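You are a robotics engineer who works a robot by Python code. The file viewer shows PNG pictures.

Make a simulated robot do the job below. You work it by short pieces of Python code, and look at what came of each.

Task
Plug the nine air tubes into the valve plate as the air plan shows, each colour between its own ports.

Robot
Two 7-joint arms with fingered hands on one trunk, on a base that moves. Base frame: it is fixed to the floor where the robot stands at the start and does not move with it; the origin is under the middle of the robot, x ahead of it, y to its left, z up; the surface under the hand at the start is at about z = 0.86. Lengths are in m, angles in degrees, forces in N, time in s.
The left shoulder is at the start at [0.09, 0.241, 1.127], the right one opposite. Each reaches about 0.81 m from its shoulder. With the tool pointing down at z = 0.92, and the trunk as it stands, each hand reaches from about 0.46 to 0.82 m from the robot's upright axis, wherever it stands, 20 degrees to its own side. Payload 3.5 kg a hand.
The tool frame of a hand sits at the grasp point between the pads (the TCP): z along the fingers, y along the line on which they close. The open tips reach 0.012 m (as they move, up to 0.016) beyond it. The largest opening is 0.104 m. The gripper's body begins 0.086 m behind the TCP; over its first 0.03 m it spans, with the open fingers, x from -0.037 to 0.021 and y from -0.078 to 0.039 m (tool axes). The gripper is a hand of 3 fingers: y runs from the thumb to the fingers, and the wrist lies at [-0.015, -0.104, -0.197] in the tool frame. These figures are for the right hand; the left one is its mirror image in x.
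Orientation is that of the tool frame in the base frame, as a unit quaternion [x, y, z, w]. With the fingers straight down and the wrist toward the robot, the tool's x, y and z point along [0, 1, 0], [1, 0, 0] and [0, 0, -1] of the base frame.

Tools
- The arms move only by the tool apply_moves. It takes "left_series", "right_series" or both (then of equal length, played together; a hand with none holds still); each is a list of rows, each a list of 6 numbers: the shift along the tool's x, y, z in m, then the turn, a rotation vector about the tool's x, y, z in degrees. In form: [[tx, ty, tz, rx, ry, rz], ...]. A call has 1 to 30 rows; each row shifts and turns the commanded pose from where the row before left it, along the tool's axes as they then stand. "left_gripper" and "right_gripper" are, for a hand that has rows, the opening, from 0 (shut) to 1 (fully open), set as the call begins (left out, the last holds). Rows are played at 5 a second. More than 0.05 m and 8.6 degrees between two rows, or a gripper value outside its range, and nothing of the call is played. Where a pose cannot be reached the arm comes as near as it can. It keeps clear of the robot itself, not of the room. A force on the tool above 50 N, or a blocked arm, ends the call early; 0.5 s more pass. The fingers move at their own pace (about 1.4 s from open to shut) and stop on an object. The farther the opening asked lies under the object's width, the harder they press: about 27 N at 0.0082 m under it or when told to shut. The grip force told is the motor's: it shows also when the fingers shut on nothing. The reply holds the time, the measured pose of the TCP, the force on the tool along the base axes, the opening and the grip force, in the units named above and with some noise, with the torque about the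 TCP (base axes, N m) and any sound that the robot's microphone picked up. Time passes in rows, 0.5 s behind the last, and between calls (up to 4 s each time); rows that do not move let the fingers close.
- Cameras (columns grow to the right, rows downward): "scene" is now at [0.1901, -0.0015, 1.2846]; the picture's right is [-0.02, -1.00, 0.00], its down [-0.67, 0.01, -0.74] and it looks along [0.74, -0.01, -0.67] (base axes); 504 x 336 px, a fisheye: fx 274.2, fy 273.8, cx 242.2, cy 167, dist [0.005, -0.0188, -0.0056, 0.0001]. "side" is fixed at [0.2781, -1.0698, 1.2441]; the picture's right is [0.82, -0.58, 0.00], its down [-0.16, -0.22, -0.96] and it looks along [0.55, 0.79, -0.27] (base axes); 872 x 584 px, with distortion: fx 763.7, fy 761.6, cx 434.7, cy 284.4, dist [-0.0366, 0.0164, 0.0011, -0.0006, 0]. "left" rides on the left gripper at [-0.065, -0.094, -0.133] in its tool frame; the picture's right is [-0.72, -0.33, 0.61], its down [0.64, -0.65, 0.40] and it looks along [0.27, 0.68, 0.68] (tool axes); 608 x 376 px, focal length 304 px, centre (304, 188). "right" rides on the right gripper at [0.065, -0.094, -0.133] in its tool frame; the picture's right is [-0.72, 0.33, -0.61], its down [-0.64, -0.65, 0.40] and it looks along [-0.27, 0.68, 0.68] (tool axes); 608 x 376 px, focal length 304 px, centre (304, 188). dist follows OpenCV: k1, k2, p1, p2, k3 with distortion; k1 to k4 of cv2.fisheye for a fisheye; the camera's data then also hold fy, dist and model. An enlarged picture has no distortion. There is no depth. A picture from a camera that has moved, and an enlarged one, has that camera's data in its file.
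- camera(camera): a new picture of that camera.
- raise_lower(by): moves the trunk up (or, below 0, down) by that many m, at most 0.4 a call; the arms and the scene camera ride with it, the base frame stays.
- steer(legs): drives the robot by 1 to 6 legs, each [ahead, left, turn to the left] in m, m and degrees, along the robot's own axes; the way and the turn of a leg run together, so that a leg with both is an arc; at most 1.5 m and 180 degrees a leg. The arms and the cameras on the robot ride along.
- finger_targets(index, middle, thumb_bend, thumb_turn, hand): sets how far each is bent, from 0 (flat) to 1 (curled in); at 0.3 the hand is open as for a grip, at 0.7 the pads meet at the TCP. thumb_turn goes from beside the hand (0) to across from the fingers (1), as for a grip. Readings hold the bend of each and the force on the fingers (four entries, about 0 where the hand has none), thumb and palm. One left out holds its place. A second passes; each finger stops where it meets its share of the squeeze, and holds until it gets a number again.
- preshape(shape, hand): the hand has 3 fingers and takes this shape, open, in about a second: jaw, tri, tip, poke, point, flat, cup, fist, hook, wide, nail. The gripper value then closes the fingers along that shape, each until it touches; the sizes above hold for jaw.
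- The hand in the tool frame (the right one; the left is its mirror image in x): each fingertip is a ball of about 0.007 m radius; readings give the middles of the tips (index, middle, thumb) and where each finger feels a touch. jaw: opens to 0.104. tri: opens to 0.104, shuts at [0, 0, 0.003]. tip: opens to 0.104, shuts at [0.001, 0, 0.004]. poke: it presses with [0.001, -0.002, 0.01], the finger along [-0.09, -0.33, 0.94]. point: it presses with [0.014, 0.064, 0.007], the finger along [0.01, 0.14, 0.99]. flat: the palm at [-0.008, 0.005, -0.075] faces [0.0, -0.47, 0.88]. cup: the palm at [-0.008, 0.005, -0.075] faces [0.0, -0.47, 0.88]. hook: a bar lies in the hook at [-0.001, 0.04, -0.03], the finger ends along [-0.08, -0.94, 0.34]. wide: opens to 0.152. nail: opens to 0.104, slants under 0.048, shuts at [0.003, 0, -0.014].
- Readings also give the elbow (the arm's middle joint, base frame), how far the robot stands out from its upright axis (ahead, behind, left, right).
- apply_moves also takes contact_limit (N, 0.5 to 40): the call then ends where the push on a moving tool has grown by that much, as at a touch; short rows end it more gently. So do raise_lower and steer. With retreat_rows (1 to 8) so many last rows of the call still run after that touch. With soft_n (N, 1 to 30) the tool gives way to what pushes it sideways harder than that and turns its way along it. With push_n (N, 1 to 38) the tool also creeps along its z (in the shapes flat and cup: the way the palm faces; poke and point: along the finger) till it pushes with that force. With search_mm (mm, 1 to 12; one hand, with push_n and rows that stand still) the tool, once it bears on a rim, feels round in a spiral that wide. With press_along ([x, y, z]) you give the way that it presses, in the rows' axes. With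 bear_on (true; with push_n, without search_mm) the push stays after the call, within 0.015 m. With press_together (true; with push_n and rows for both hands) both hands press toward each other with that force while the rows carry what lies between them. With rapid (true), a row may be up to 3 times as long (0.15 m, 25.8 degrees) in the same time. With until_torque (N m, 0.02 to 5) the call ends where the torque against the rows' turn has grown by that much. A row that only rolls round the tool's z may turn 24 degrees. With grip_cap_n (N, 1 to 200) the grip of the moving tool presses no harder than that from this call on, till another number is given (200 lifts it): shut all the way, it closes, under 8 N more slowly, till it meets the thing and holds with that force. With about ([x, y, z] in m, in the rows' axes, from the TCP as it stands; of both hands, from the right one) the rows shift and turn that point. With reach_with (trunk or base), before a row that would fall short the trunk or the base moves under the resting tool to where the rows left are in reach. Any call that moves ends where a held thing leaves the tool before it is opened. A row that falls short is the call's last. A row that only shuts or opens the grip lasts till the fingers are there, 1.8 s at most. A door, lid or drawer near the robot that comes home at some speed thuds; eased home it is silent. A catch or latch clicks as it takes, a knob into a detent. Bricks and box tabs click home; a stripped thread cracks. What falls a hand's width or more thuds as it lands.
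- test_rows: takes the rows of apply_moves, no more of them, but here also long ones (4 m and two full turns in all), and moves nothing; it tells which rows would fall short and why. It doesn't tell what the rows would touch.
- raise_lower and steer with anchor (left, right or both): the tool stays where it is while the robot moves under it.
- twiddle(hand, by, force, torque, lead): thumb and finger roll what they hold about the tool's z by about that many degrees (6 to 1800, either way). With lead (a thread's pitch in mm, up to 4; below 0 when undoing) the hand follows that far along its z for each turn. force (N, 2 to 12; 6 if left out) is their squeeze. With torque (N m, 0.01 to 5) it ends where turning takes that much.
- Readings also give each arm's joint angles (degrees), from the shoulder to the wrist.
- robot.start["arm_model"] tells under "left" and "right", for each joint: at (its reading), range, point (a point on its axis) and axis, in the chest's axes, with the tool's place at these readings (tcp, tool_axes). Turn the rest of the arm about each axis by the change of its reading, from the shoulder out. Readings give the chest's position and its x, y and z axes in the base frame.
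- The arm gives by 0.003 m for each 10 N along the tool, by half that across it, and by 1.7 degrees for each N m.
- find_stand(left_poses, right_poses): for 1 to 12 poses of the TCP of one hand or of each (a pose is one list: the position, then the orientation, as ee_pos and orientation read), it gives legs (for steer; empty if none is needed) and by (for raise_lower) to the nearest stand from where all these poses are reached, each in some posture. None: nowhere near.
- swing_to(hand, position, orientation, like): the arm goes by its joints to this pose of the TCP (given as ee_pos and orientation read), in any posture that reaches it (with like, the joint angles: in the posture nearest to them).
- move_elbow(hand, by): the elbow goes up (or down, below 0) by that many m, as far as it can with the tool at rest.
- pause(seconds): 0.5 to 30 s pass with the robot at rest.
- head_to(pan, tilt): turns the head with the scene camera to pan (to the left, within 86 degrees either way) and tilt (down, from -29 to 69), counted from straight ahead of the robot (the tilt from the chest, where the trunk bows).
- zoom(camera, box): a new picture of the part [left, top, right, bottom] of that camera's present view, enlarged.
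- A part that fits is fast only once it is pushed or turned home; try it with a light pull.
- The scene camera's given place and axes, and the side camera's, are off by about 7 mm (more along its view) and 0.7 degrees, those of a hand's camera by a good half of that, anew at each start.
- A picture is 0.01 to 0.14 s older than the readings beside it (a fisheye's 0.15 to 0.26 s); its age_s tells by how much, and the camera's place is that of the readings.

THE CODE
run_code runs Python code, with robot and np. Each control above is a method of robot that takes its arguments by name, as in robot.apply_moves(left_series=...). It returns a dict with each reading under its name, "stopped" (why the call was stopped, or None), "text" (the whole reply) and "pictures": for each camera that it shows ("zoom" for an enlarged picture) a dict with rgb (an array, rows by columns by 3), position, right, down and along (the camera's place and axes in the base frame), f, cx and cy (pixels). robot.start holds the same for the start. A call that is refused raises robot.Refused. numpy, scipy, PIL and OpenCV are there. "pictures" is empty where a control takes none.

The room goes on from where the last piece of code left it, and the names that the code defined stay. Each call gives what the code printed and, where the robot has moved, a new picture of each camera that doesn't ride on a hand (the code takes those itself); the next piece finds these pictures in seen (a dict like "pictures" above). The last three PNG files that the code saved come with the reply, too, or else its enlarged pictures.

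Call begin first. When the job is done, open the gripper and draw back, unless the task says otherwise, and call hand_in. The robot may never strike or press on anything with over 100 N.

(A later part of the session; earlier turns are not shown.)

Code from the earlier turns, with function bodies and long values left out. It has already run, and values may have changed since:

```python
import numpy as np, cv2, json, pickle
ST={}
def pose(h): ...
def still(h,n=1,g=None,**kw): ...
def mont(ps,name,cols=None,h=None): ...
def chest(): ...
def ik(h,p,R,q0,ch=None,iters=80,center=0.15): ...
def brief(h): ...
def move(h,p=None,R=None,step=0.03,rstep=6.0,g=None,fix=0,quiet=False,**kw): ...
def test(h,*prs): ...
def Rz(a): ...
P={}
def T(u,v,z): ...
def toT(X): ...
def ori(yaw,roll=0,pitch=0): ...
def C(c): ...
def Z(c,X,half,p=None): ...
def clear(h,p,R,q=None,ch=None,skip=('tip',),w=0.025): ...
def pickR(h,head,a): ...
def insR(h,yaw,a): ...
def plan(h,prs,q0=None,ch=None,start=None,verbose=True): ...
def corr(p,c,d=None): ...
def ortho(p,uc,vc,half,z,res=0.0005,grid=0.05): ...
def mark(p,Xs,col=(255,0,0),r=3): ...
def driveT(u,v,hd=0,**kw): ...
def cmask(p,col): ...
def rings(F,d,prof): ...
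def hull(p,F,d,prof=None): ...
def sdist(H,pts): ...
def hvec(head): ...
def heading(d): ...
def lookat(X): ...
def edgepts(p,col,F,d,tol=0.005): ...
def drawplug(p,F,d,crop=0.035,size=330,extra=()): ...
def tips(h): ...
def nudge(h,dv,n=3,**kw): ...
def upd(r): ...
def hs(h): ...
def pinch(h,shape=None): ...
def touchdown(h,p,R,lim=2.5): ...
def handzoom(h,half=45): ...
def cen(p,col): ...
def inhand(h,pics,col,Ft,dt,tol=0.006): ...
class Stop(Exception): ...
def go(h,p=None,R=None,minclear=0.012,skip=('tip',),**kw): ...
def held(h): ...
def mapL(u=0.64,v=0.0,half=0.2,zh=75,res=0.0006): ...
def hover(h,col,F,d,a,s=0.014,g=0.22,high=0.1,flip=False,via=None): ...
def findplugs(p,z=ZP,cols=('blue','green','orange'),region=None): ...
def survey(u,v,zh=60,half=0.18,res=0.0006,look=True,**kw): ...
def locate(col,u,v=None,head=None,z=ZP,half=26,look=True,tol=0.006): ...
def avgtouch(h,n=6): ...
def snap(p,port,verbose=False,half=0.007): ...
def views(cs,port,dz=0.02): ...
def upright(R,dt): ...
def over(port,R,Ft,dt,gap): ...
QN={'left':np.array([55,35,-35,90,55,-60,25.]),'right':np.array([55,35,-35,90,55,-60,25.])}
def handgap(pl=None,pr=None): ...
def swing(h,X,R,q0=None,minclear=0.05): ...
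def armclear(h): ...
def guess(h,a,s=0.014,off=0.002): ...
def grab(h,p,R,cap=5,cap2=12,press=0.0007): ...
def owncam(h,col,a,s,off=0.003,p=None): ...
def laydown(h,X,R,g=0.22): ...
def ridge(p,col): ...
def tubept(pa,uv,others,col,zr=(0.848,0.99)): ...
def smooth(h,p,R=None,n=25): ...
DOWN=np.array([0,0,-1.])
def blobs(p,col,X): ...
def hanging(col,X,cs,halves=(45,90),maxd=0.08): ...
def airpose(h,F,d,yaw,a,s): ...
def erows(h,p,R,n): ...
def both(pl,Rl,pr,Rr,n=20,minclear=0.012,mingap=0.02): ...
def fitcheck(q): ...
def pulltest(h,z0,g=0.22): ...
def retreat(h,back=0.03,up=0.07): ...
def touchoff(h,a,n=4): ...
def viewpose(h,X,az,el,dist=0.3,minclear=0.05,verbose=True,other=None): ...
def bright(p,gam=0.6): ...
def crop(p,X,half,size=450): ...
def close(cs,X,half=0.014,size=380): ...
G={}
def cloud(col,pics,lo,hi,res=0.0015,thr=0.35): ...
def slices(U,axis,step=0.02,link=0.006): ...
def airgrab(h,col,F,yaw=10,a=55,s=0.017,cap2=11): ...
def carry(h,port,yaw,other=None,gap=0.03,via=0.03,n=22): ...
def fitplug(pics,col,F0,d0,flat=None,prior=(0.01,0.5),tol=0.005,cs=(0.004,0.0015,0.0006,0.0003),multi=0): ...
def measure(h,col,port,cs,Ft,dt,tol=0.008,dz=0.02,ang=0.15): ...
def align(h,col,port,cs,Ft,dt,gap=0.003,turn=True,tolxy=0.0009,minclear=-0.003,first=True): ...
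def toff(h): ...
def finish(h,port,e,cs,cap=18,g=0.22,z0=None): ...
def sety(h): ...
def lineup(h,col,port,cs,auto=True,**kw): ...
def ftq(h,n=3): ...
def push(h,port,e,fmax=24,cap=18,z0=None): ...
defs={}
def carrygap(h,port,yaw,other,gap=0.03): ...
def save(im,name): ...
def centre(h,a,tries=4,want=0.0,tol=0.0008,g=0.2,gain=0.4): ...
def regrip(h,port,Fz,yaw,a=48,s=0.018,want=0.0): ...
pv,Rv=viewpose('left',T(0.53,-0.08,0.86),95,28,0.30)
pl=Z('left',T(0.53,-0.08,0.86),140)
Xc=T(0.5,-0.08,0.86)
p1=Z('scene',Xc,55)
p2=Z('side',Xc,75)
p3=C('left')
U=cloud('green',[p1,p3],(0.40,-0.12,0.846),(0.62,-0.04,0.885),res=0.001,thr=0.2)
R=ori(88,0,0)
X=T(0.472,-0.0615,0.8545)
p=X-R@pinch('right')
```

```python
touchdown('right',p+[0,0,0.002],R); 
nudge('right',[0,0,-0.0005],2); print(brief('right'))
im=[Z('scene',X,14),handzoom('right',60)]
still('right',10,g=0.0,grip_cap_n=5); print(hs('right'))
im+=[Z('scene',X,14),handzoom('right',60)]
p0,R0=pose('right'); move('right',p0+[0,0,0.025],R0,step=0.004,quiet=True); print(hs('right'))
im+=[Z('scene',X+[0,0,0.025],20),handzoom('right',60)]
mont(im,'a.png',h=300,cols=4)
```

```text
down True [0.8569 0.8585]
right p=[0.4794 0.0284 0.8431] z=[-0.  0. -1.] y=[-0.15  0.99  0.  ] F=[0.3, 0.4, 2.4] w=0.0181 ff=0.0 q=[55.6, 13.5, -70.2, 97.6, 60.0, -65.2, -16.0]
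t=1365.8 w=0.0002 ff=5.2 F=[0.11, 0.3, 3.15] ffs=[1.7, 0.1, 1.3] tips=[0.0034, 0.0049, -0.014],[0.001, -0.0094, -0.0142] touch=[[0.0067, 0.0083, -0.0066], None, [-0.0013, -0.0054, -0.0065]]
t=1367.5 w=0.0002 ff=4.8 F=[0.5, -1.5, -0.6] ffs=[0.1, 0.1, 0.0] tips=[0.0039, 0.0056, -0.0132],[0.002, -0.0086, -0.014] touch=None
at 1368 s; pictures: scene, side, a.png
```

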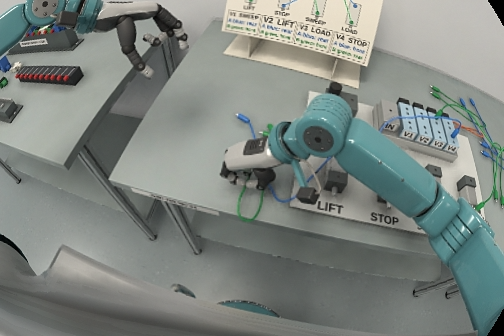

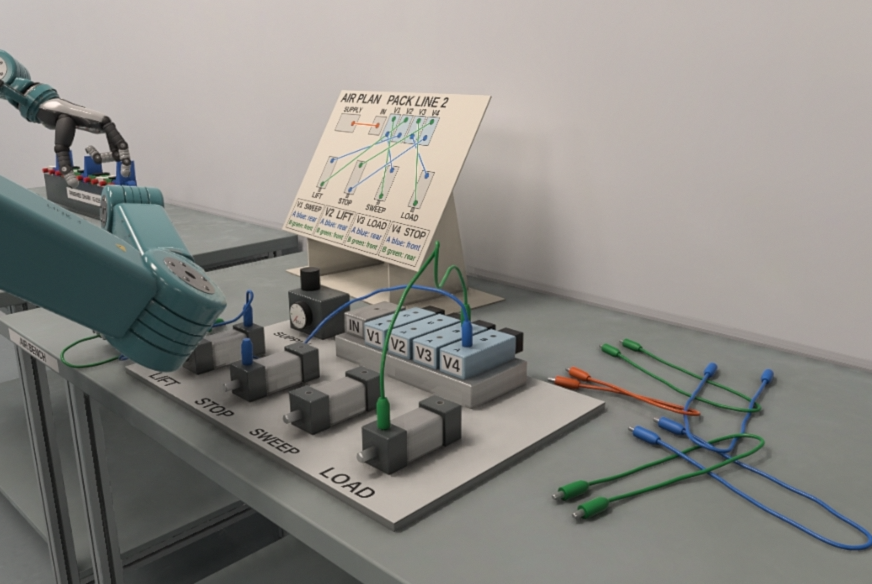

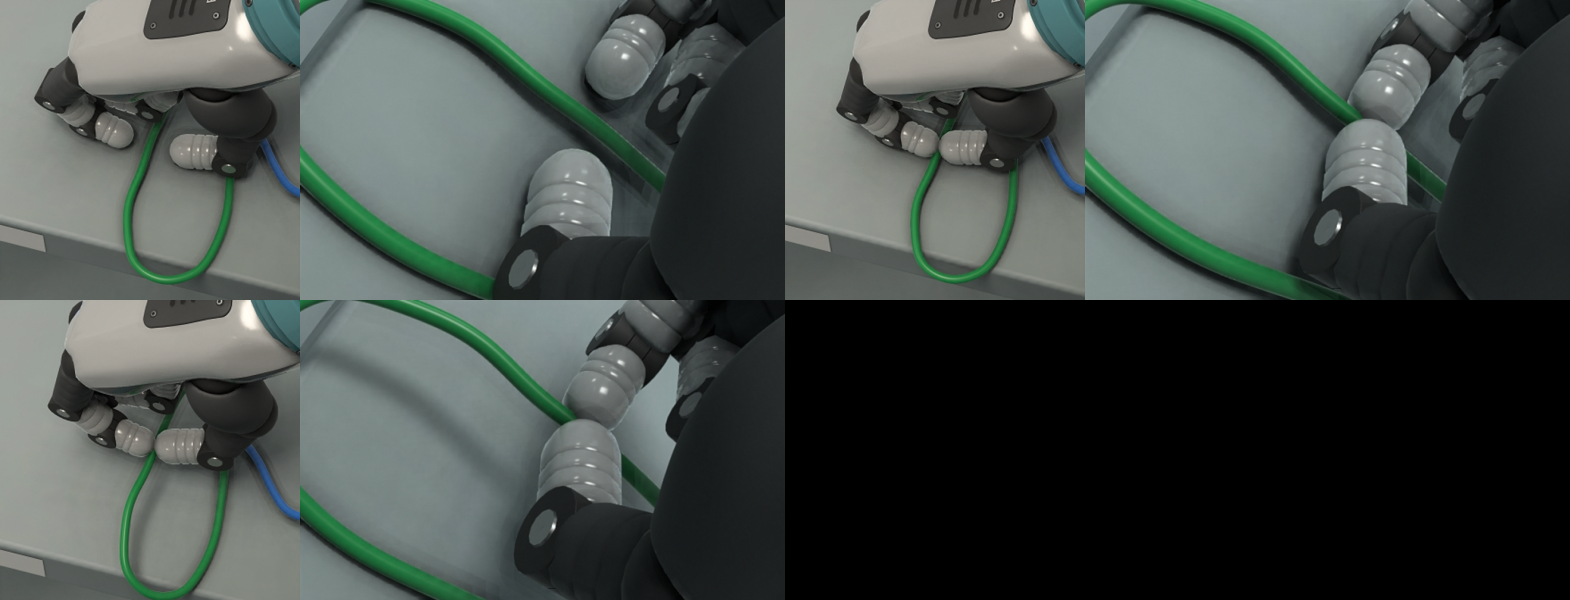

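```python
still('right',3,g=0.0,grip_cap_n=10)
smooth('right',T(0.56,-0.06,0.96),R,n=20); print(hs('right'))
lookat(T(0.58,-0.07,0.95)); im=[Z('scene',T(0.56,-0.07,0.93),70),handzoom('right',70),Z('left',T(0.56,-0.07,0.93),140)]
mont(im,'a.png',h=400)
```

```text
t=1372.9 w=0.0002 ff=9.4 F=[-0.7, -1.1, -0.3] ffs=[0.0, 0.0, 0.0] tips=[0.0042, 0.004, -0.0134],[0.0023, -0.0087, -0.0153] touch=None
at 1374 s; pictures: scene, side, a.png
```

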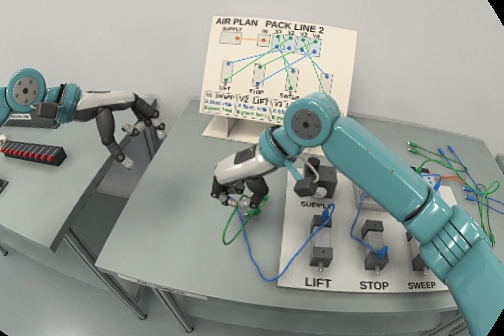

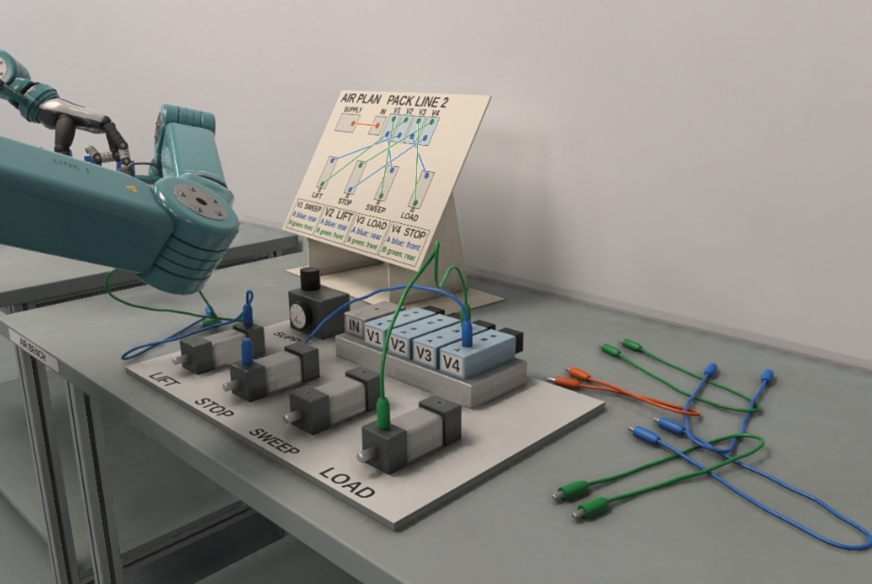

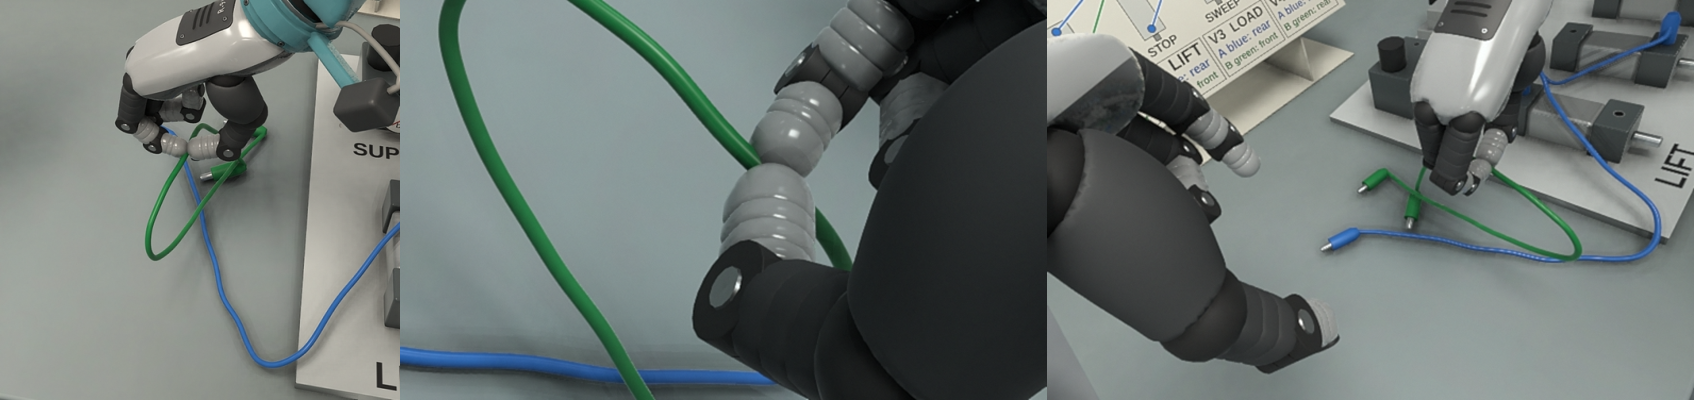

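```python
print(chest()[0])
smooth('right',T(0.61,-0.08,1.10),ori(80,0,0),n=20)
for tg in [(T(0.60,-0.10,1.30),ori(55,15,-10)),(T(0.60,-0.10,1.30),ori(55,25,-20))]:
    print(test('right',tg).split('\n')[0], ik('right',*tg,QN['right']))
smooth('right',T(0.60,-0.10,1.27),ori(55,15,-10),n=26); print(brief('right'))
upd(robot.pause(seconds=6))
lookat(T(0.58,-0.1,1.08)); im=[C('scene'),Z('side',T(0.6,-0.1,1.08),170),C('left')]
mont(im,'a.png',h=400)
```

```text
[ 0.1587 -0.1122  1.2019]
every row is in reach (array([112.8993,  13.0758, -57.9519,  68.7865,  98.3429, -79.6435,  14.1959]), np.float64(2.8242857933082886e-16), 35.356496405191734)
every row is in reach (array([102.401 ,  17.6077, -49.1984,  79.5283,  93.8245, -72.3159,  23.0141]), np.float64(2.2007660391972765e-16), 40.607700668529695)
right p=[0.6061 0.0128 1.2698] z=[-0.16  0.26 -0.95] y=[0.45 0.88 0.17] F=[-0.4, 0.0, 0.5] w=0.0002 ff=10.0 q=[101.2, 8.1, -41.9, 74.4, 82.1, -89.0, 16.1]
at 1393 s; pictures: scene, side, a.png
```

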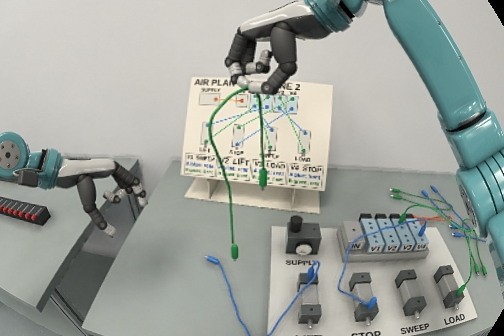

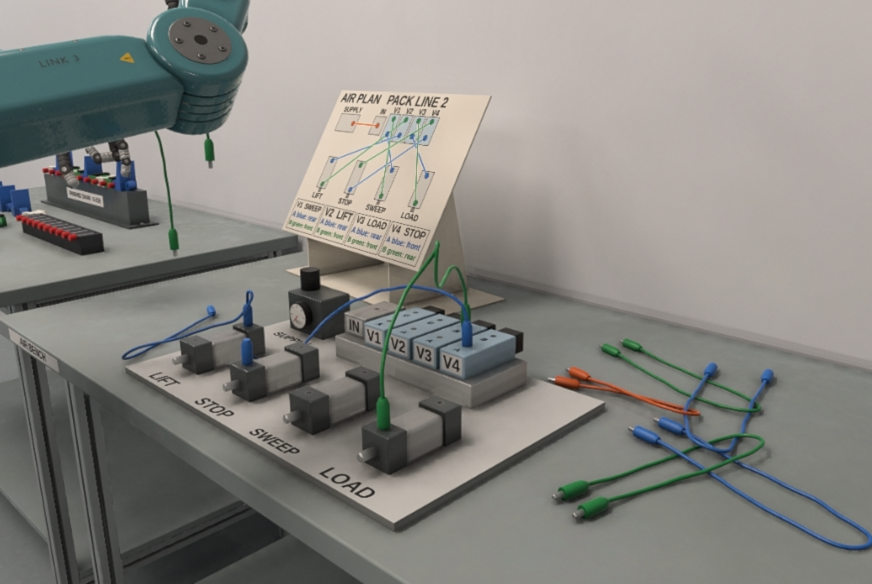

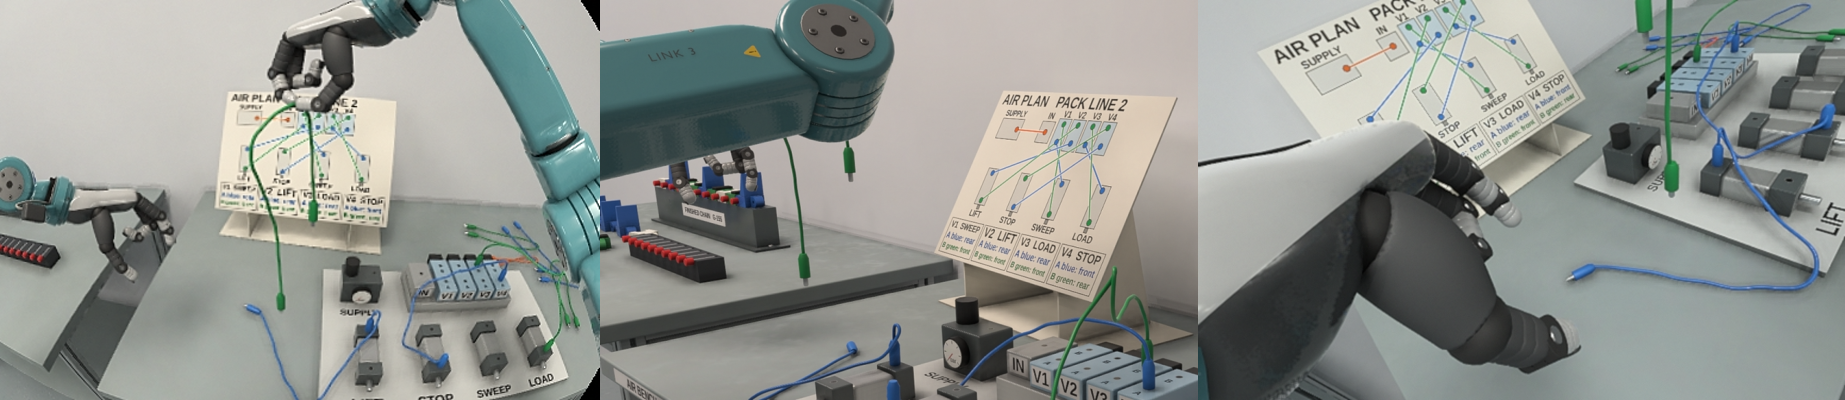

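```python
smooth('right',T(0.60,-0.10,1.29),ori(55,15,-10),n=8)
driveT(0.10,-0.37)
print(ST['left_shape'],toT(pose('right')[0]),toT(pose('left')[0]))
smooth('right',T(0.66,-0.36,1.28),ori(50,15,-10),n=14)
go('left',T(0.62,-0.22,1.07),insR('left',-20,50),g=0.33,quiet=True); print(brief('left'))
upd(robot.pause(seconds=15))
X=T(0.63,-0.32,1.0); lookat(X)
F,d,ims,q=hanging('green',X,['scene','left'],maxd=0.06)
mont(ims+[Z('scene',X,70),C('left')],'b.png',h=380)
```

```text
base [ 0.1    -0.3741] 0.5
tip [ 0.6133 -0.3277  1.2917] [ 0.5718 -0.129   1.0795]
left p=[ 0.6479 -0.1011  1.0707] z=[-0.11 -0.63 -0.77] y=[ 0.99 -0.16 -0.  ] F=[0.2, -0.9, 0.3] w=0.0344 ff=0.0 q=[114.0, 57.7, -107.6, 102.3, 121.9, -36.2, 23.0]
hanging [ 0.6419 -0.3419  0.9954] [-0. -0. -1.] [(194, 0.96), (150, 0.55)]
at 1419 s; pictures: scene, side, b.png
```

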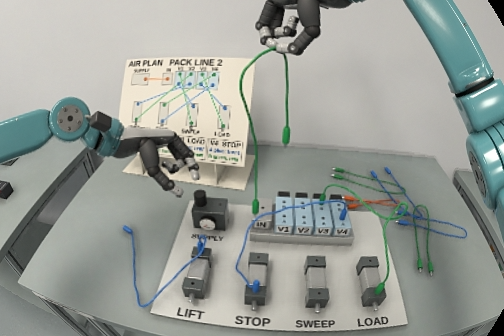

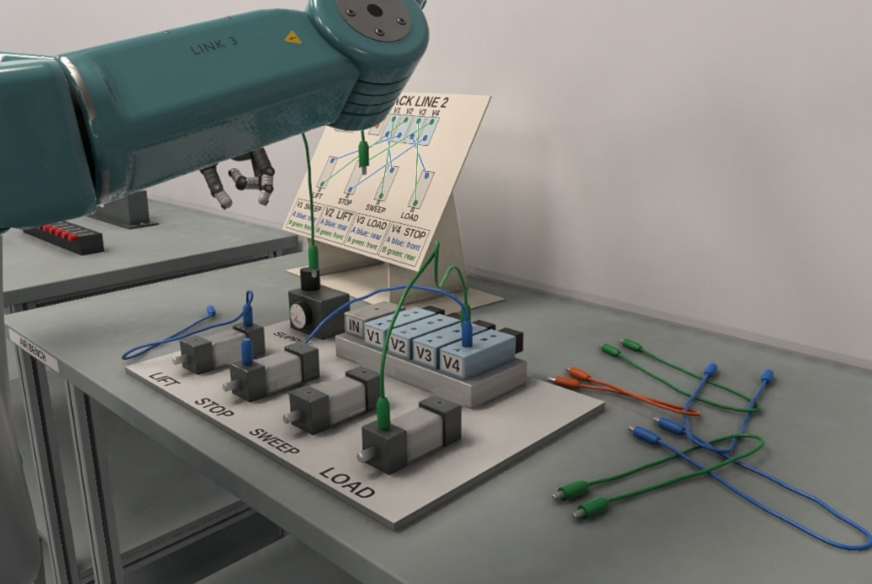

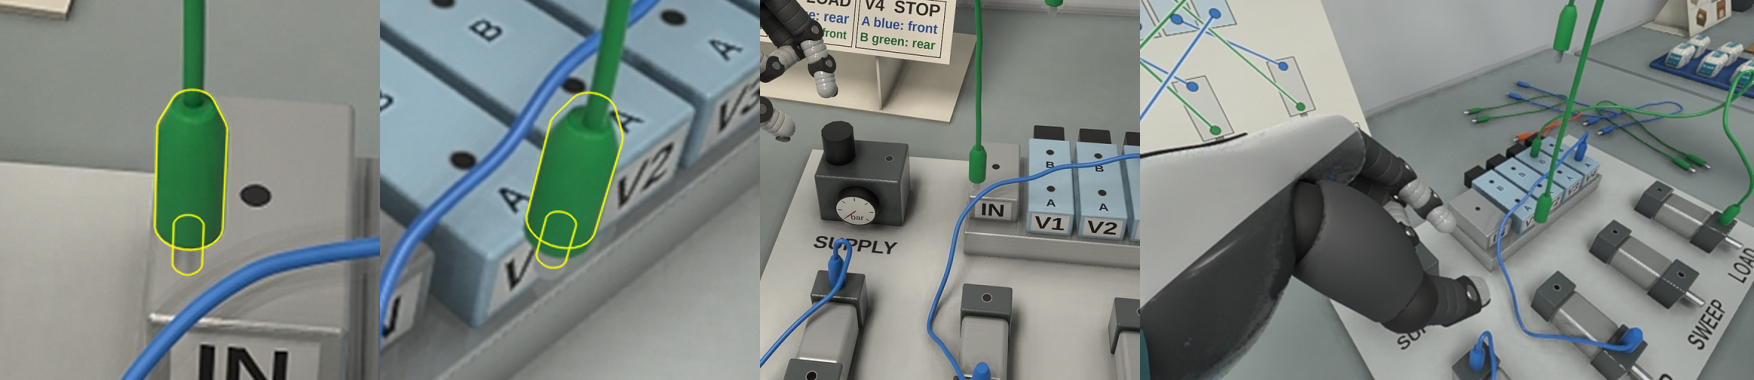

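```python
for yaw in (-30,-15,0,15):
    p_,R_,nv=airpose('left',P['V2B'],DOWN,yaw,50,0.018); print(yaw,test('left',(p_+[0,0,0.06],R_),(p_,R_)).split('\n')[0][:50],ik('left',p_,R_,QN['left']), clear('left',p_,R_,skip=('tip','fing','thumb')))
ims=airgrab('left','green',F,yaw=-10,a=50,cap2=7.9)
print([round(touchoff('left',50,4)*1000,1) for i in range(3)])
mont(ims,'a.png',h=300)
```

```text
-30 left hand would fall short: row 3, 4 (row 3: the a (array([ 76.8811,  -5.6693, -47.8769,  22.3557,  84.8536, -55.6705,  -5.9403]), np.float64(0.05864578819998854), 17.33073741062227) (0.0261, 'mid', 'valves')
-15 every row is in reach (array([ 72.913 ,   0.8834, -54.3023,  45.1969,  71.3276, -46.4722,  24.3314]), np.float64(2.655593842091449e-16), 23.883426570731718) (0.0261, 'mid', 'valves')
0 every row is in reach (array([ 68.4501,   4.6555, -57.2986,  61.7859,  45.1479, -46.7763,  60.1942]), np.float64(1.7383445825658115e-16), 27.655522452337927) (0.0261, 'mid', 'valves')
15 every row is in reach (array([ 64.9349,   2.8812, -57.1147,  69.4399,  22.7421, -55.7379,  85.4901]), np.float64(3.8287194252495866e-16), 25.881229403426293) (0.0261, 'mid', 'valves')
air off 0.4 [(260, 0.78)]
touch off 0.0; t=1430.9 w=0.0082 ff=7.8 F=[-0.18, 0.23, 0.08] ffs=[7.0, 0.0, 7.0] tips=[-0.0016, 0.0114, 0.0041],[-0.001, -0.0104, 0.0031] touch=[[-0.0009, 0.0074, 0.004], None, [-0.0009, -0.0067, 0.0023]]
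[-0.2, -0.5, -0.6]
at 1435 s; pictures: scene, side, a.png
```

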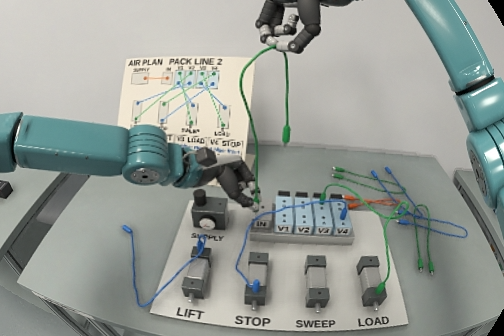

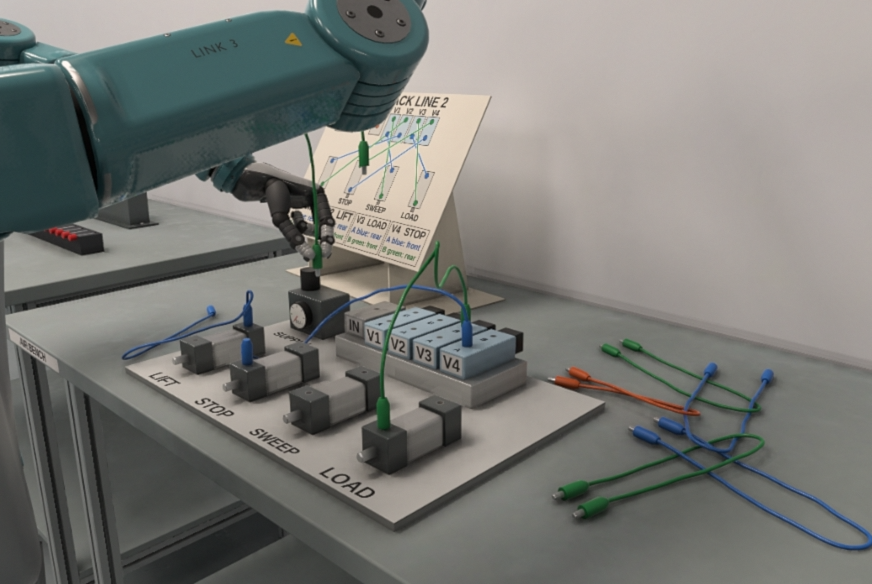

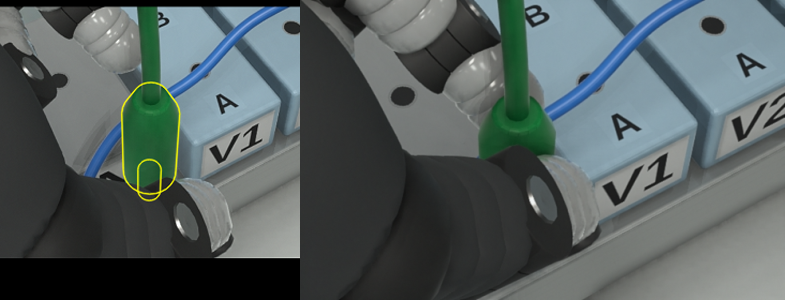

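```python
sety('left')
o=(T(0.70,-0.49,1.185),ori(45,25,-10))
print(carrygap('left','V2B',-8,o,0.0),carrygap('left','V2B',-8,o,0.07),test('right',o).split('\n')[0][:60])
Ft,dt=G['left']; R=Rz(-8-heading(pose('left')[1][:,1]))@upright(pose('left')[1],dt)
both(over('V2B',R,Ft,dt,0.08),R,T(0.71,-0.48,1.245),ori(45,25,-10),n=22)
both(over('V2B',R,Ft,dt,0.025),R,*o,n=14)
go('left',over('V2B',R,Ft,dt,0.02),R,fix=1,quiet=True,minclear=0.005)
print(touchoff('left',50,4)); X=P['V2B']+[0,0,0.03]; lookat(X)
mont([Z('scene',X,20),Z('right',X,50),Z('left',X,60),Z('side',X,40)],'a.png',h=330)
```

```text
(0.101, 0.234) (0.073, 0.168) every row is in reach
-0.002104865969867596
at 1447 s; pictures: scene, side, a.png
```

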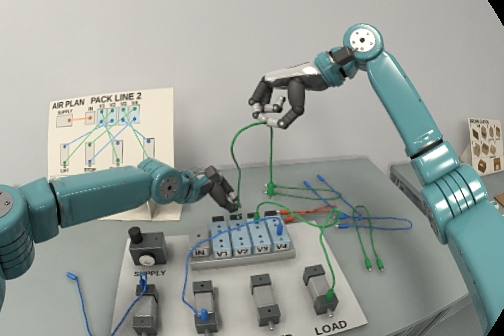

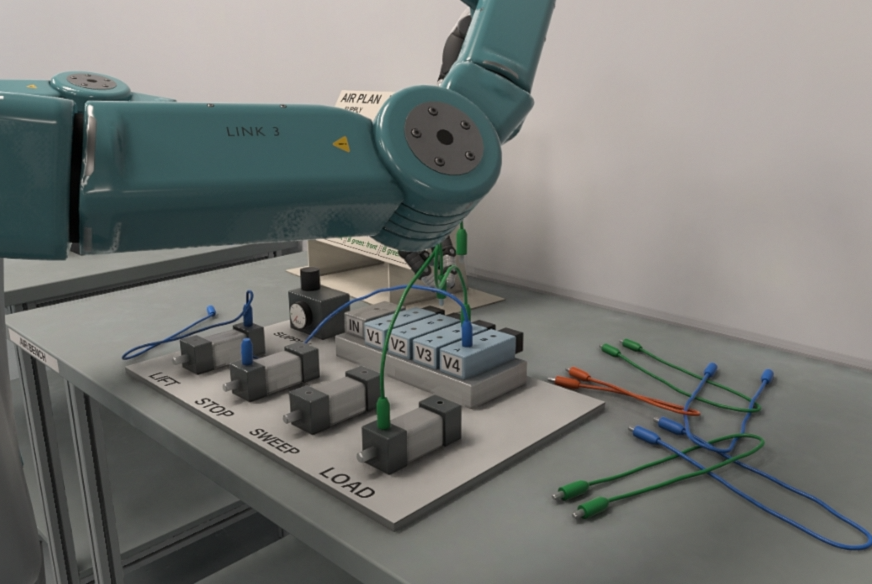

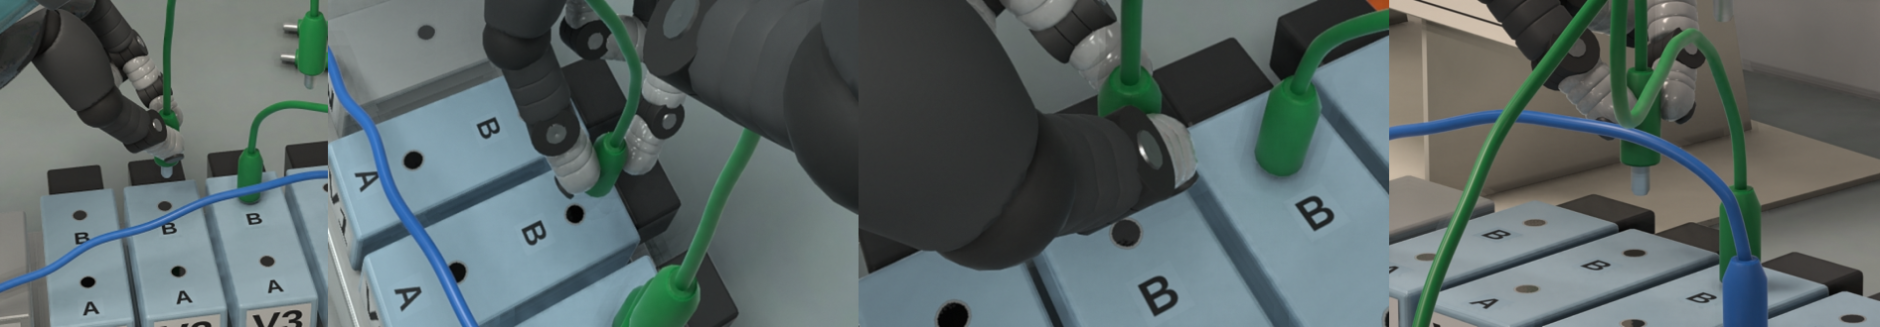

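```python
lineup('left','green','V2B',['side','scene','right','left'],auto=False)
print(G['e'],touchoff('left',50,3))
```

```text
a=50 ytilt=-0 s=18.7 off=-0.3 offy=0.7 | tilt=0.3 tip [ 0.9 -1.7 20.1] [(260, 0.42), (81, 0.52), (100, 0.42), (156, 0.63)] [(7, [-0.0, -0.1]), (5, [-0.0, 0.3]), (4, [-0.7, 1.0]), (4, [0.4, 1.4])]
a=49 ytilt=1 s=17.8 off=0.3 offy=1.5 | tilt=1.3 tip [2.2 0.9 4.9] [(253, 0.69), (83, 0.39), (110, 0.37), (157, 0.58)] [(7, [-0.0, -0.1]), (5, [-0.5, 0.6]), (3, [-0.5, 0.8]), (3, [-0.5, 0.1])]
a=48 ytilt=0 s=17.7 off=0.6 offy=0.3 | tilt=1.7 tip [-0.1  0.2  3.7] [(260, 0.68), (84, 0.54), (109, 0.39), (154, 0.62)] [(7, [0.0, -0.1]), (5, [-0.6, 0.7]), (3, [-0.4, 0.8]), (3, [-0.3, 0.3])]
[ 0.0002 -0.0001 -0.0037] -0.0003797971085292196
at 1451 s; pictures: scene, side, b.png
```

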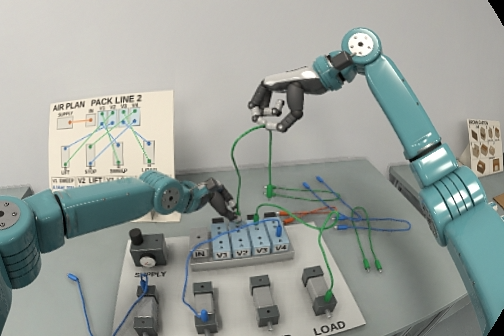

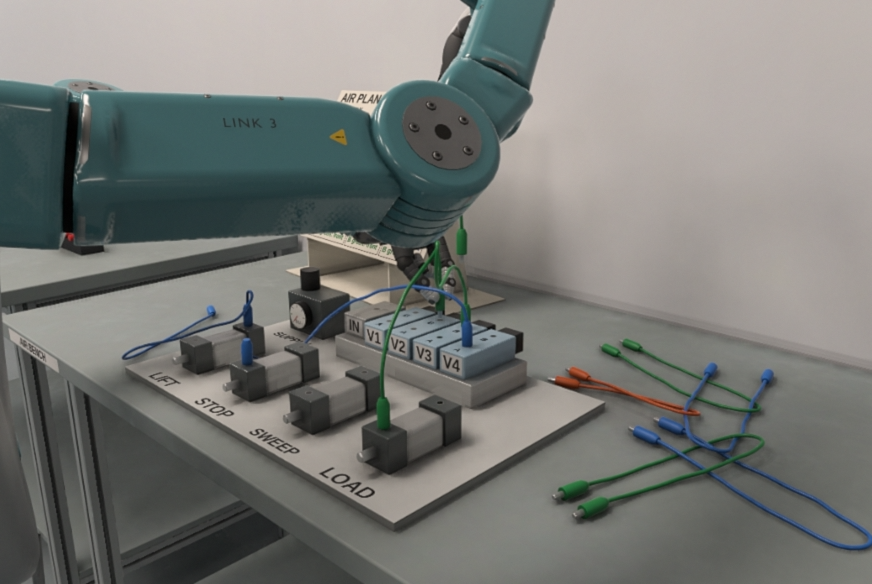

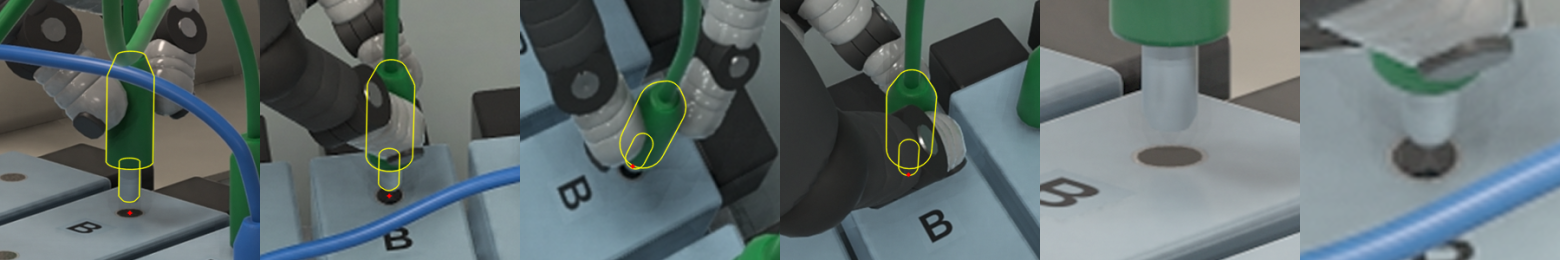

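```python
mont(finish('left','V2B',G['e'],['side','scene']),'a.png')
```

```text
push -0.4:-0.1(-0.3,-0.0)[-0] -0.4:-0.3(-0.3,0.1)[-1] 0.9:0.8(-0.1,0.1)[0] 0.5:1.6(-0.1,-0.1)[-1] 0.9:2.0(-0.1,-0.2)[-1] 3.5:3.1(0.6,-0.5)[-0] 2.9:3.8(0.0,-0.1)[-1] 5.2:3.4(-0.4,0.0)[-0] 6.1:5.2(0.2,0.0)[1] firm 7.1:6.8(0.5,-0.3)[-1] 7.4:7.5(0.6,-0.6)[-0] 9.1:7.6(-1.2,0.3)[-1] 9.2:7.7(-1.5,0.5)[-0] 9.5:7.6(-0.9,0.7)[-1] 9.6:7.5(-0.2,0.4)[-2] 10.1:9.4(1.1,0.2)[-2] 10.4:10.0(0.9,0.2)[-4] 10.7:11.5(1.0,0.0)[-2] 12.3:10.4(0.8,0.2)[-3] SNAP
pull 12.0:7.3 13.3:4.2 13.1:2.9 11.6:2.9 12.6:1.7 12.4:0.3 12.0:-0.6 10.9:-2.1 12.5:-2.8 HOLDS
at 1491 s; pictures: scene, side, a.png
```

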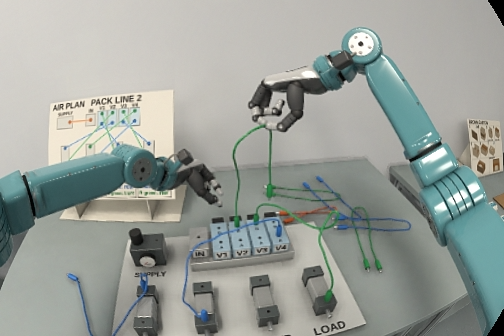

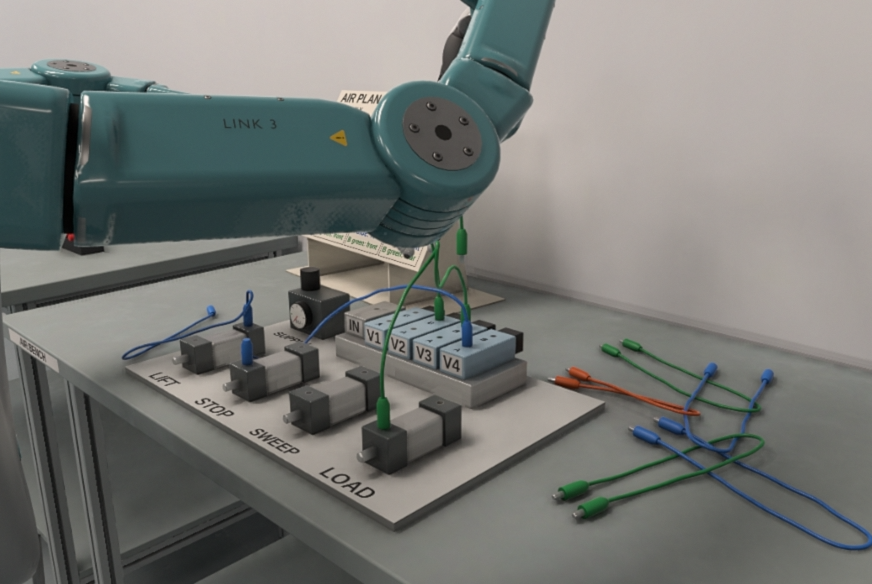

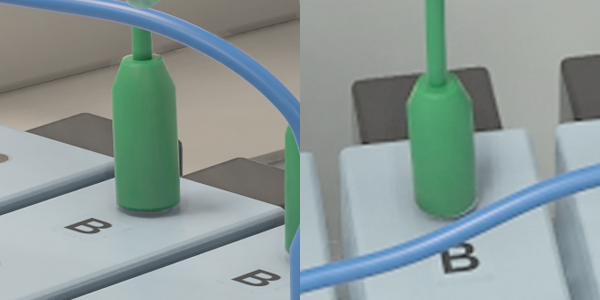

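```python
go('left',T(0.58,-0.22,1.08),insR('left',-25,50),g=0.33,quiet=True)
smooth('right',T(0.68,-0.42,1.185),ori(20,20,-10),n=14)
smooth('right',T(0.625,-0.375,1.155),ori(-5,20,-10),n=14); print(brief('right'))
upd(robot.pause(seconds=14))
X=T(0.62,-0.39,1.0); lookat(X)
F,d,ims,q=hanging('green',X,['scene','left'],maxd=0.06)
mont(ims+[Z('scene',X,70),C('left')],'b.png',h=380)
```

```text
right p=[ 0.6836 -0.2528  1.1537] z=[ 0.14  0.35 -0.92] y=[0.99 0.04 0.16] F=[0.4, 0.5, -1.1] w=0.0002 ff=10.2 q=[86.0, 15.3, -53.3, 111.2, 39.4, -105.0, 83.1]
hanging [ 0.6222 -0.4108  0.9982] [ 0. -0. -1.] [(194, 0.92), (132, 0.96)]
at 1516 s; pictures: scene, side, b.png
```

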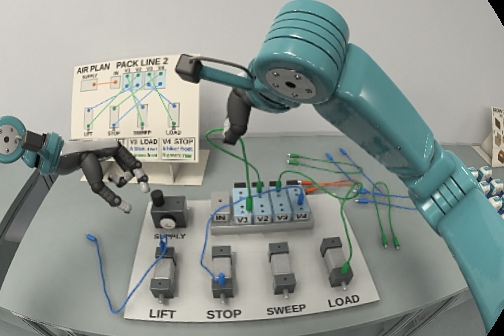

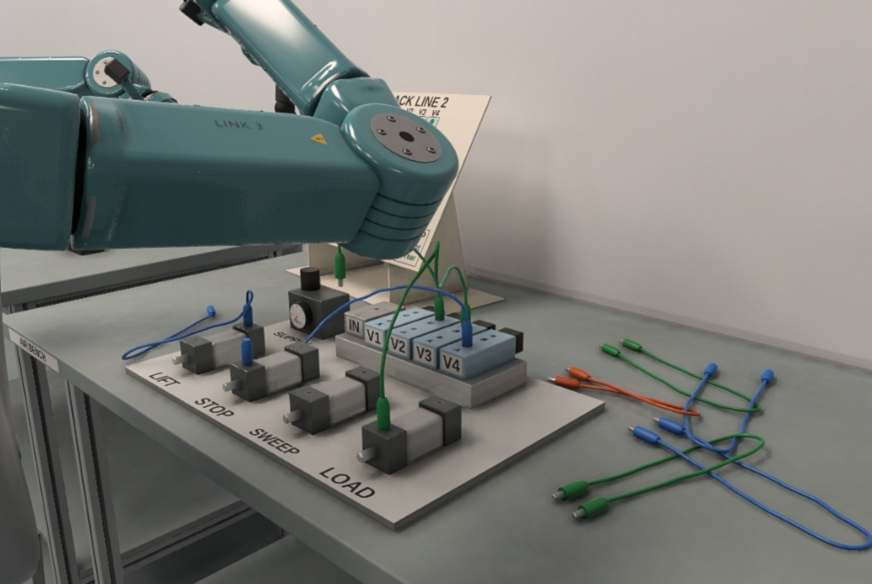

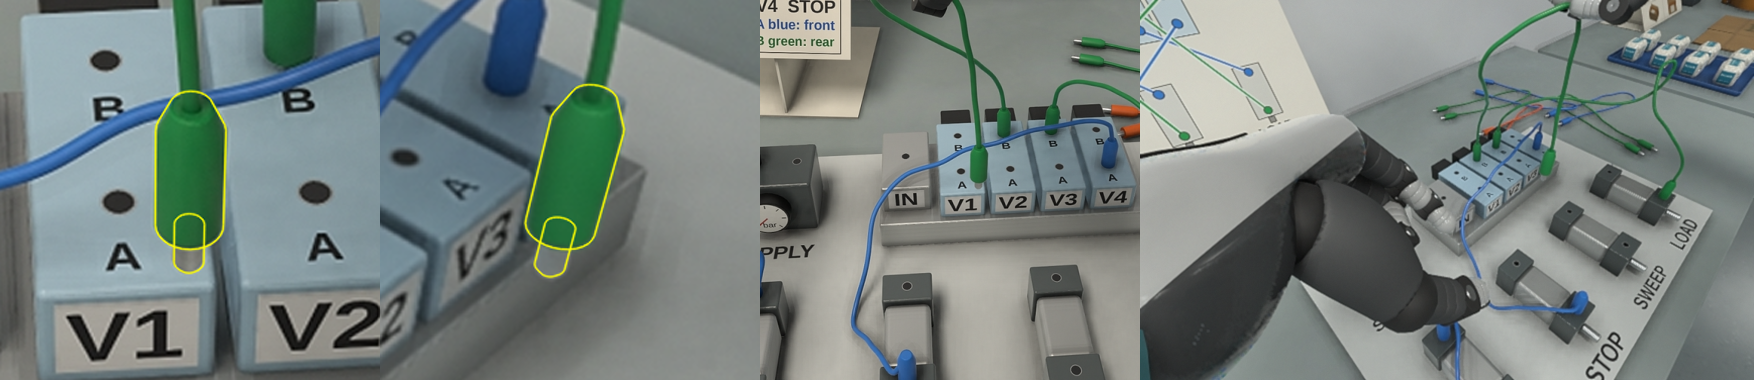

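```python
p_,R_,nv=airpose('left',F,DOWN,-20,50,0.017); print(handgap(pl=(p_,R_)))
ims=airgrab('left','green',F,yaw=-20,a=50,cap2=7.9)
print([round(touchoff('left',50,4)*1000,1) for i in range(3)])
mont(ims,'a.png',h=300); sety('left')
for o in [(T(0.59,-0.33,1.05),ori(20,35,-10)),(T(0.58,-0.32,1.07),ori(20,30,-10))]:
    print(carrygap('left','LIFTf',-30,o,0.0),carrygap('left','LIFTf',-30,o,0.04),test('right',o).split('\n')[0][:60],np.linalg.norm(o[0]-P['V2B']-[0,0,0.03]))
```

```text
0.033
air off -0.3 [(260, 0.79)]
touch off -2.8; touch off -0.4; t=1540.8 w=0.0071 ff=7.8 F=[-0.05, 0.07, 0.12] ffs=[8.4, 0.0, 8.4] tips=[-0.0012, 0.011, 0.0042],[0.0005, -0.0126, 0.0031] touch=[[-0.0009, 0.0057, 0.0036], None, [-0.0007, -0.0062, 0.0035]]
[0.0, -0.3, -0.5]
(0.108, 0.16) (0.092, 0.136) every row is in reach 0.22635853751586446
(0.106, 0.165) (0.089, 0.136) every row is in reach 0.24796067881766834
at 1544 s; pictures: scene, side, a.png
```

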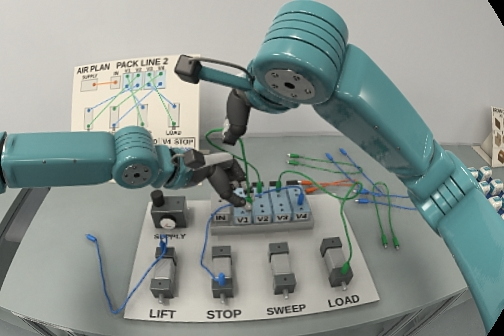

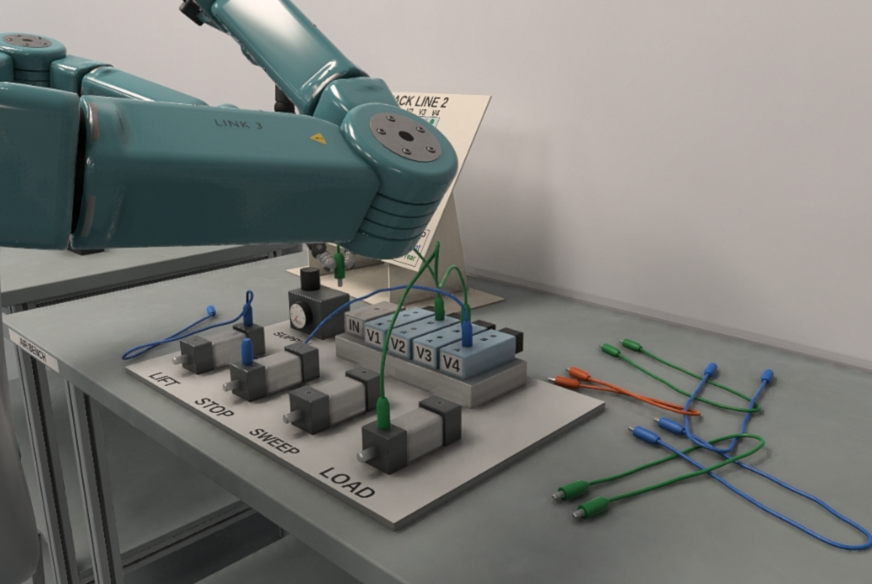

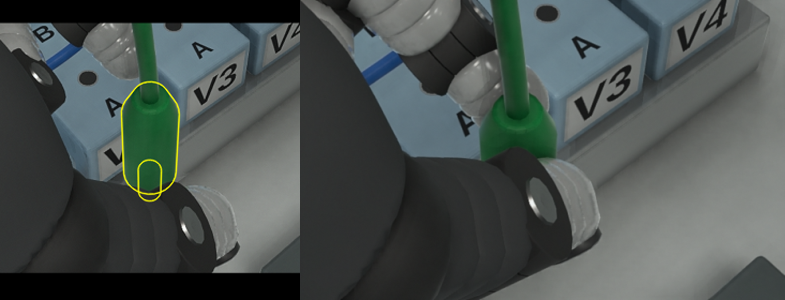

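```python
Ft,dt=G['left']; R=Rz(-30-heading(pose('left')[1][:,1]))@upright(pose('left')[1],dt)
both(over('LIFTf',R,Ft,dt,0.055),R,T(0.585,-0.32,1.07),ori(10,25,-10),n=24)
still('right',6,g=0.6)
p0,R0=pose('right'); go('right',p0+[0,0,0.08]+T(0,-0.03,0),R0,step=0.015,quiet=True)
go('right',T(0.60,-0.62,1.27),ori(20,15,-10),quiet=True)
print(touchoff('left',50,4))
go('left',over('LIFTf',R,Ft,dt,0.02),R,step=0.01,fix=1,quiet=True,minclear=0.005)
X=P['LIFTf']+[0,0,0.03]; lookat(X)
mont([Z('scene',X,20),Z('left',X,60),Z('side',X,40)],'a.png',h=330)
lineup('left','green','LIFTf',['side','scene','left'],auto=False)
print(G['e'],touchoff('left',50,3))
```

```text
-0.0007933461540579
a=48 ytilt=-3 s=16.9 off=-2.1 offy=-0.2 | tilt=3.9 tip [ 1.3  3.7 19.1] [(260, 0.69), (222, 0.65), (176, 0.64)] [(1, [-0.1, -0.1]), (1, [0.1, -0.2]), (1, [-0.9, -0.6])]
  no port seen
  no port seen
a=48 ytilt=-3 s=17.2 off=-1.4 offy=0.1 | tilt=0.3 tip [-0.8 -1.5  3.7] [(260, 0.64), (222, 0.67), (174, 0.64)] [(1, [-0.2, -0.1]), None, None]
  no port seen
  no port seen
a=48 ytilt=-3 s=17.3 off=-0.4 offy=0.6 | tilt=0.2 tip [-0.6 -0.5  3.7] [(260, 0.66), (223, 0.6), (174, 0.63)] [(1, [-0.2, -0.1]), None, None]
[ 0.0005  0.0006 -0.0037] -0.001132941099527118
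at 1563 s; pictures: scene, side, a.png, b.png
```

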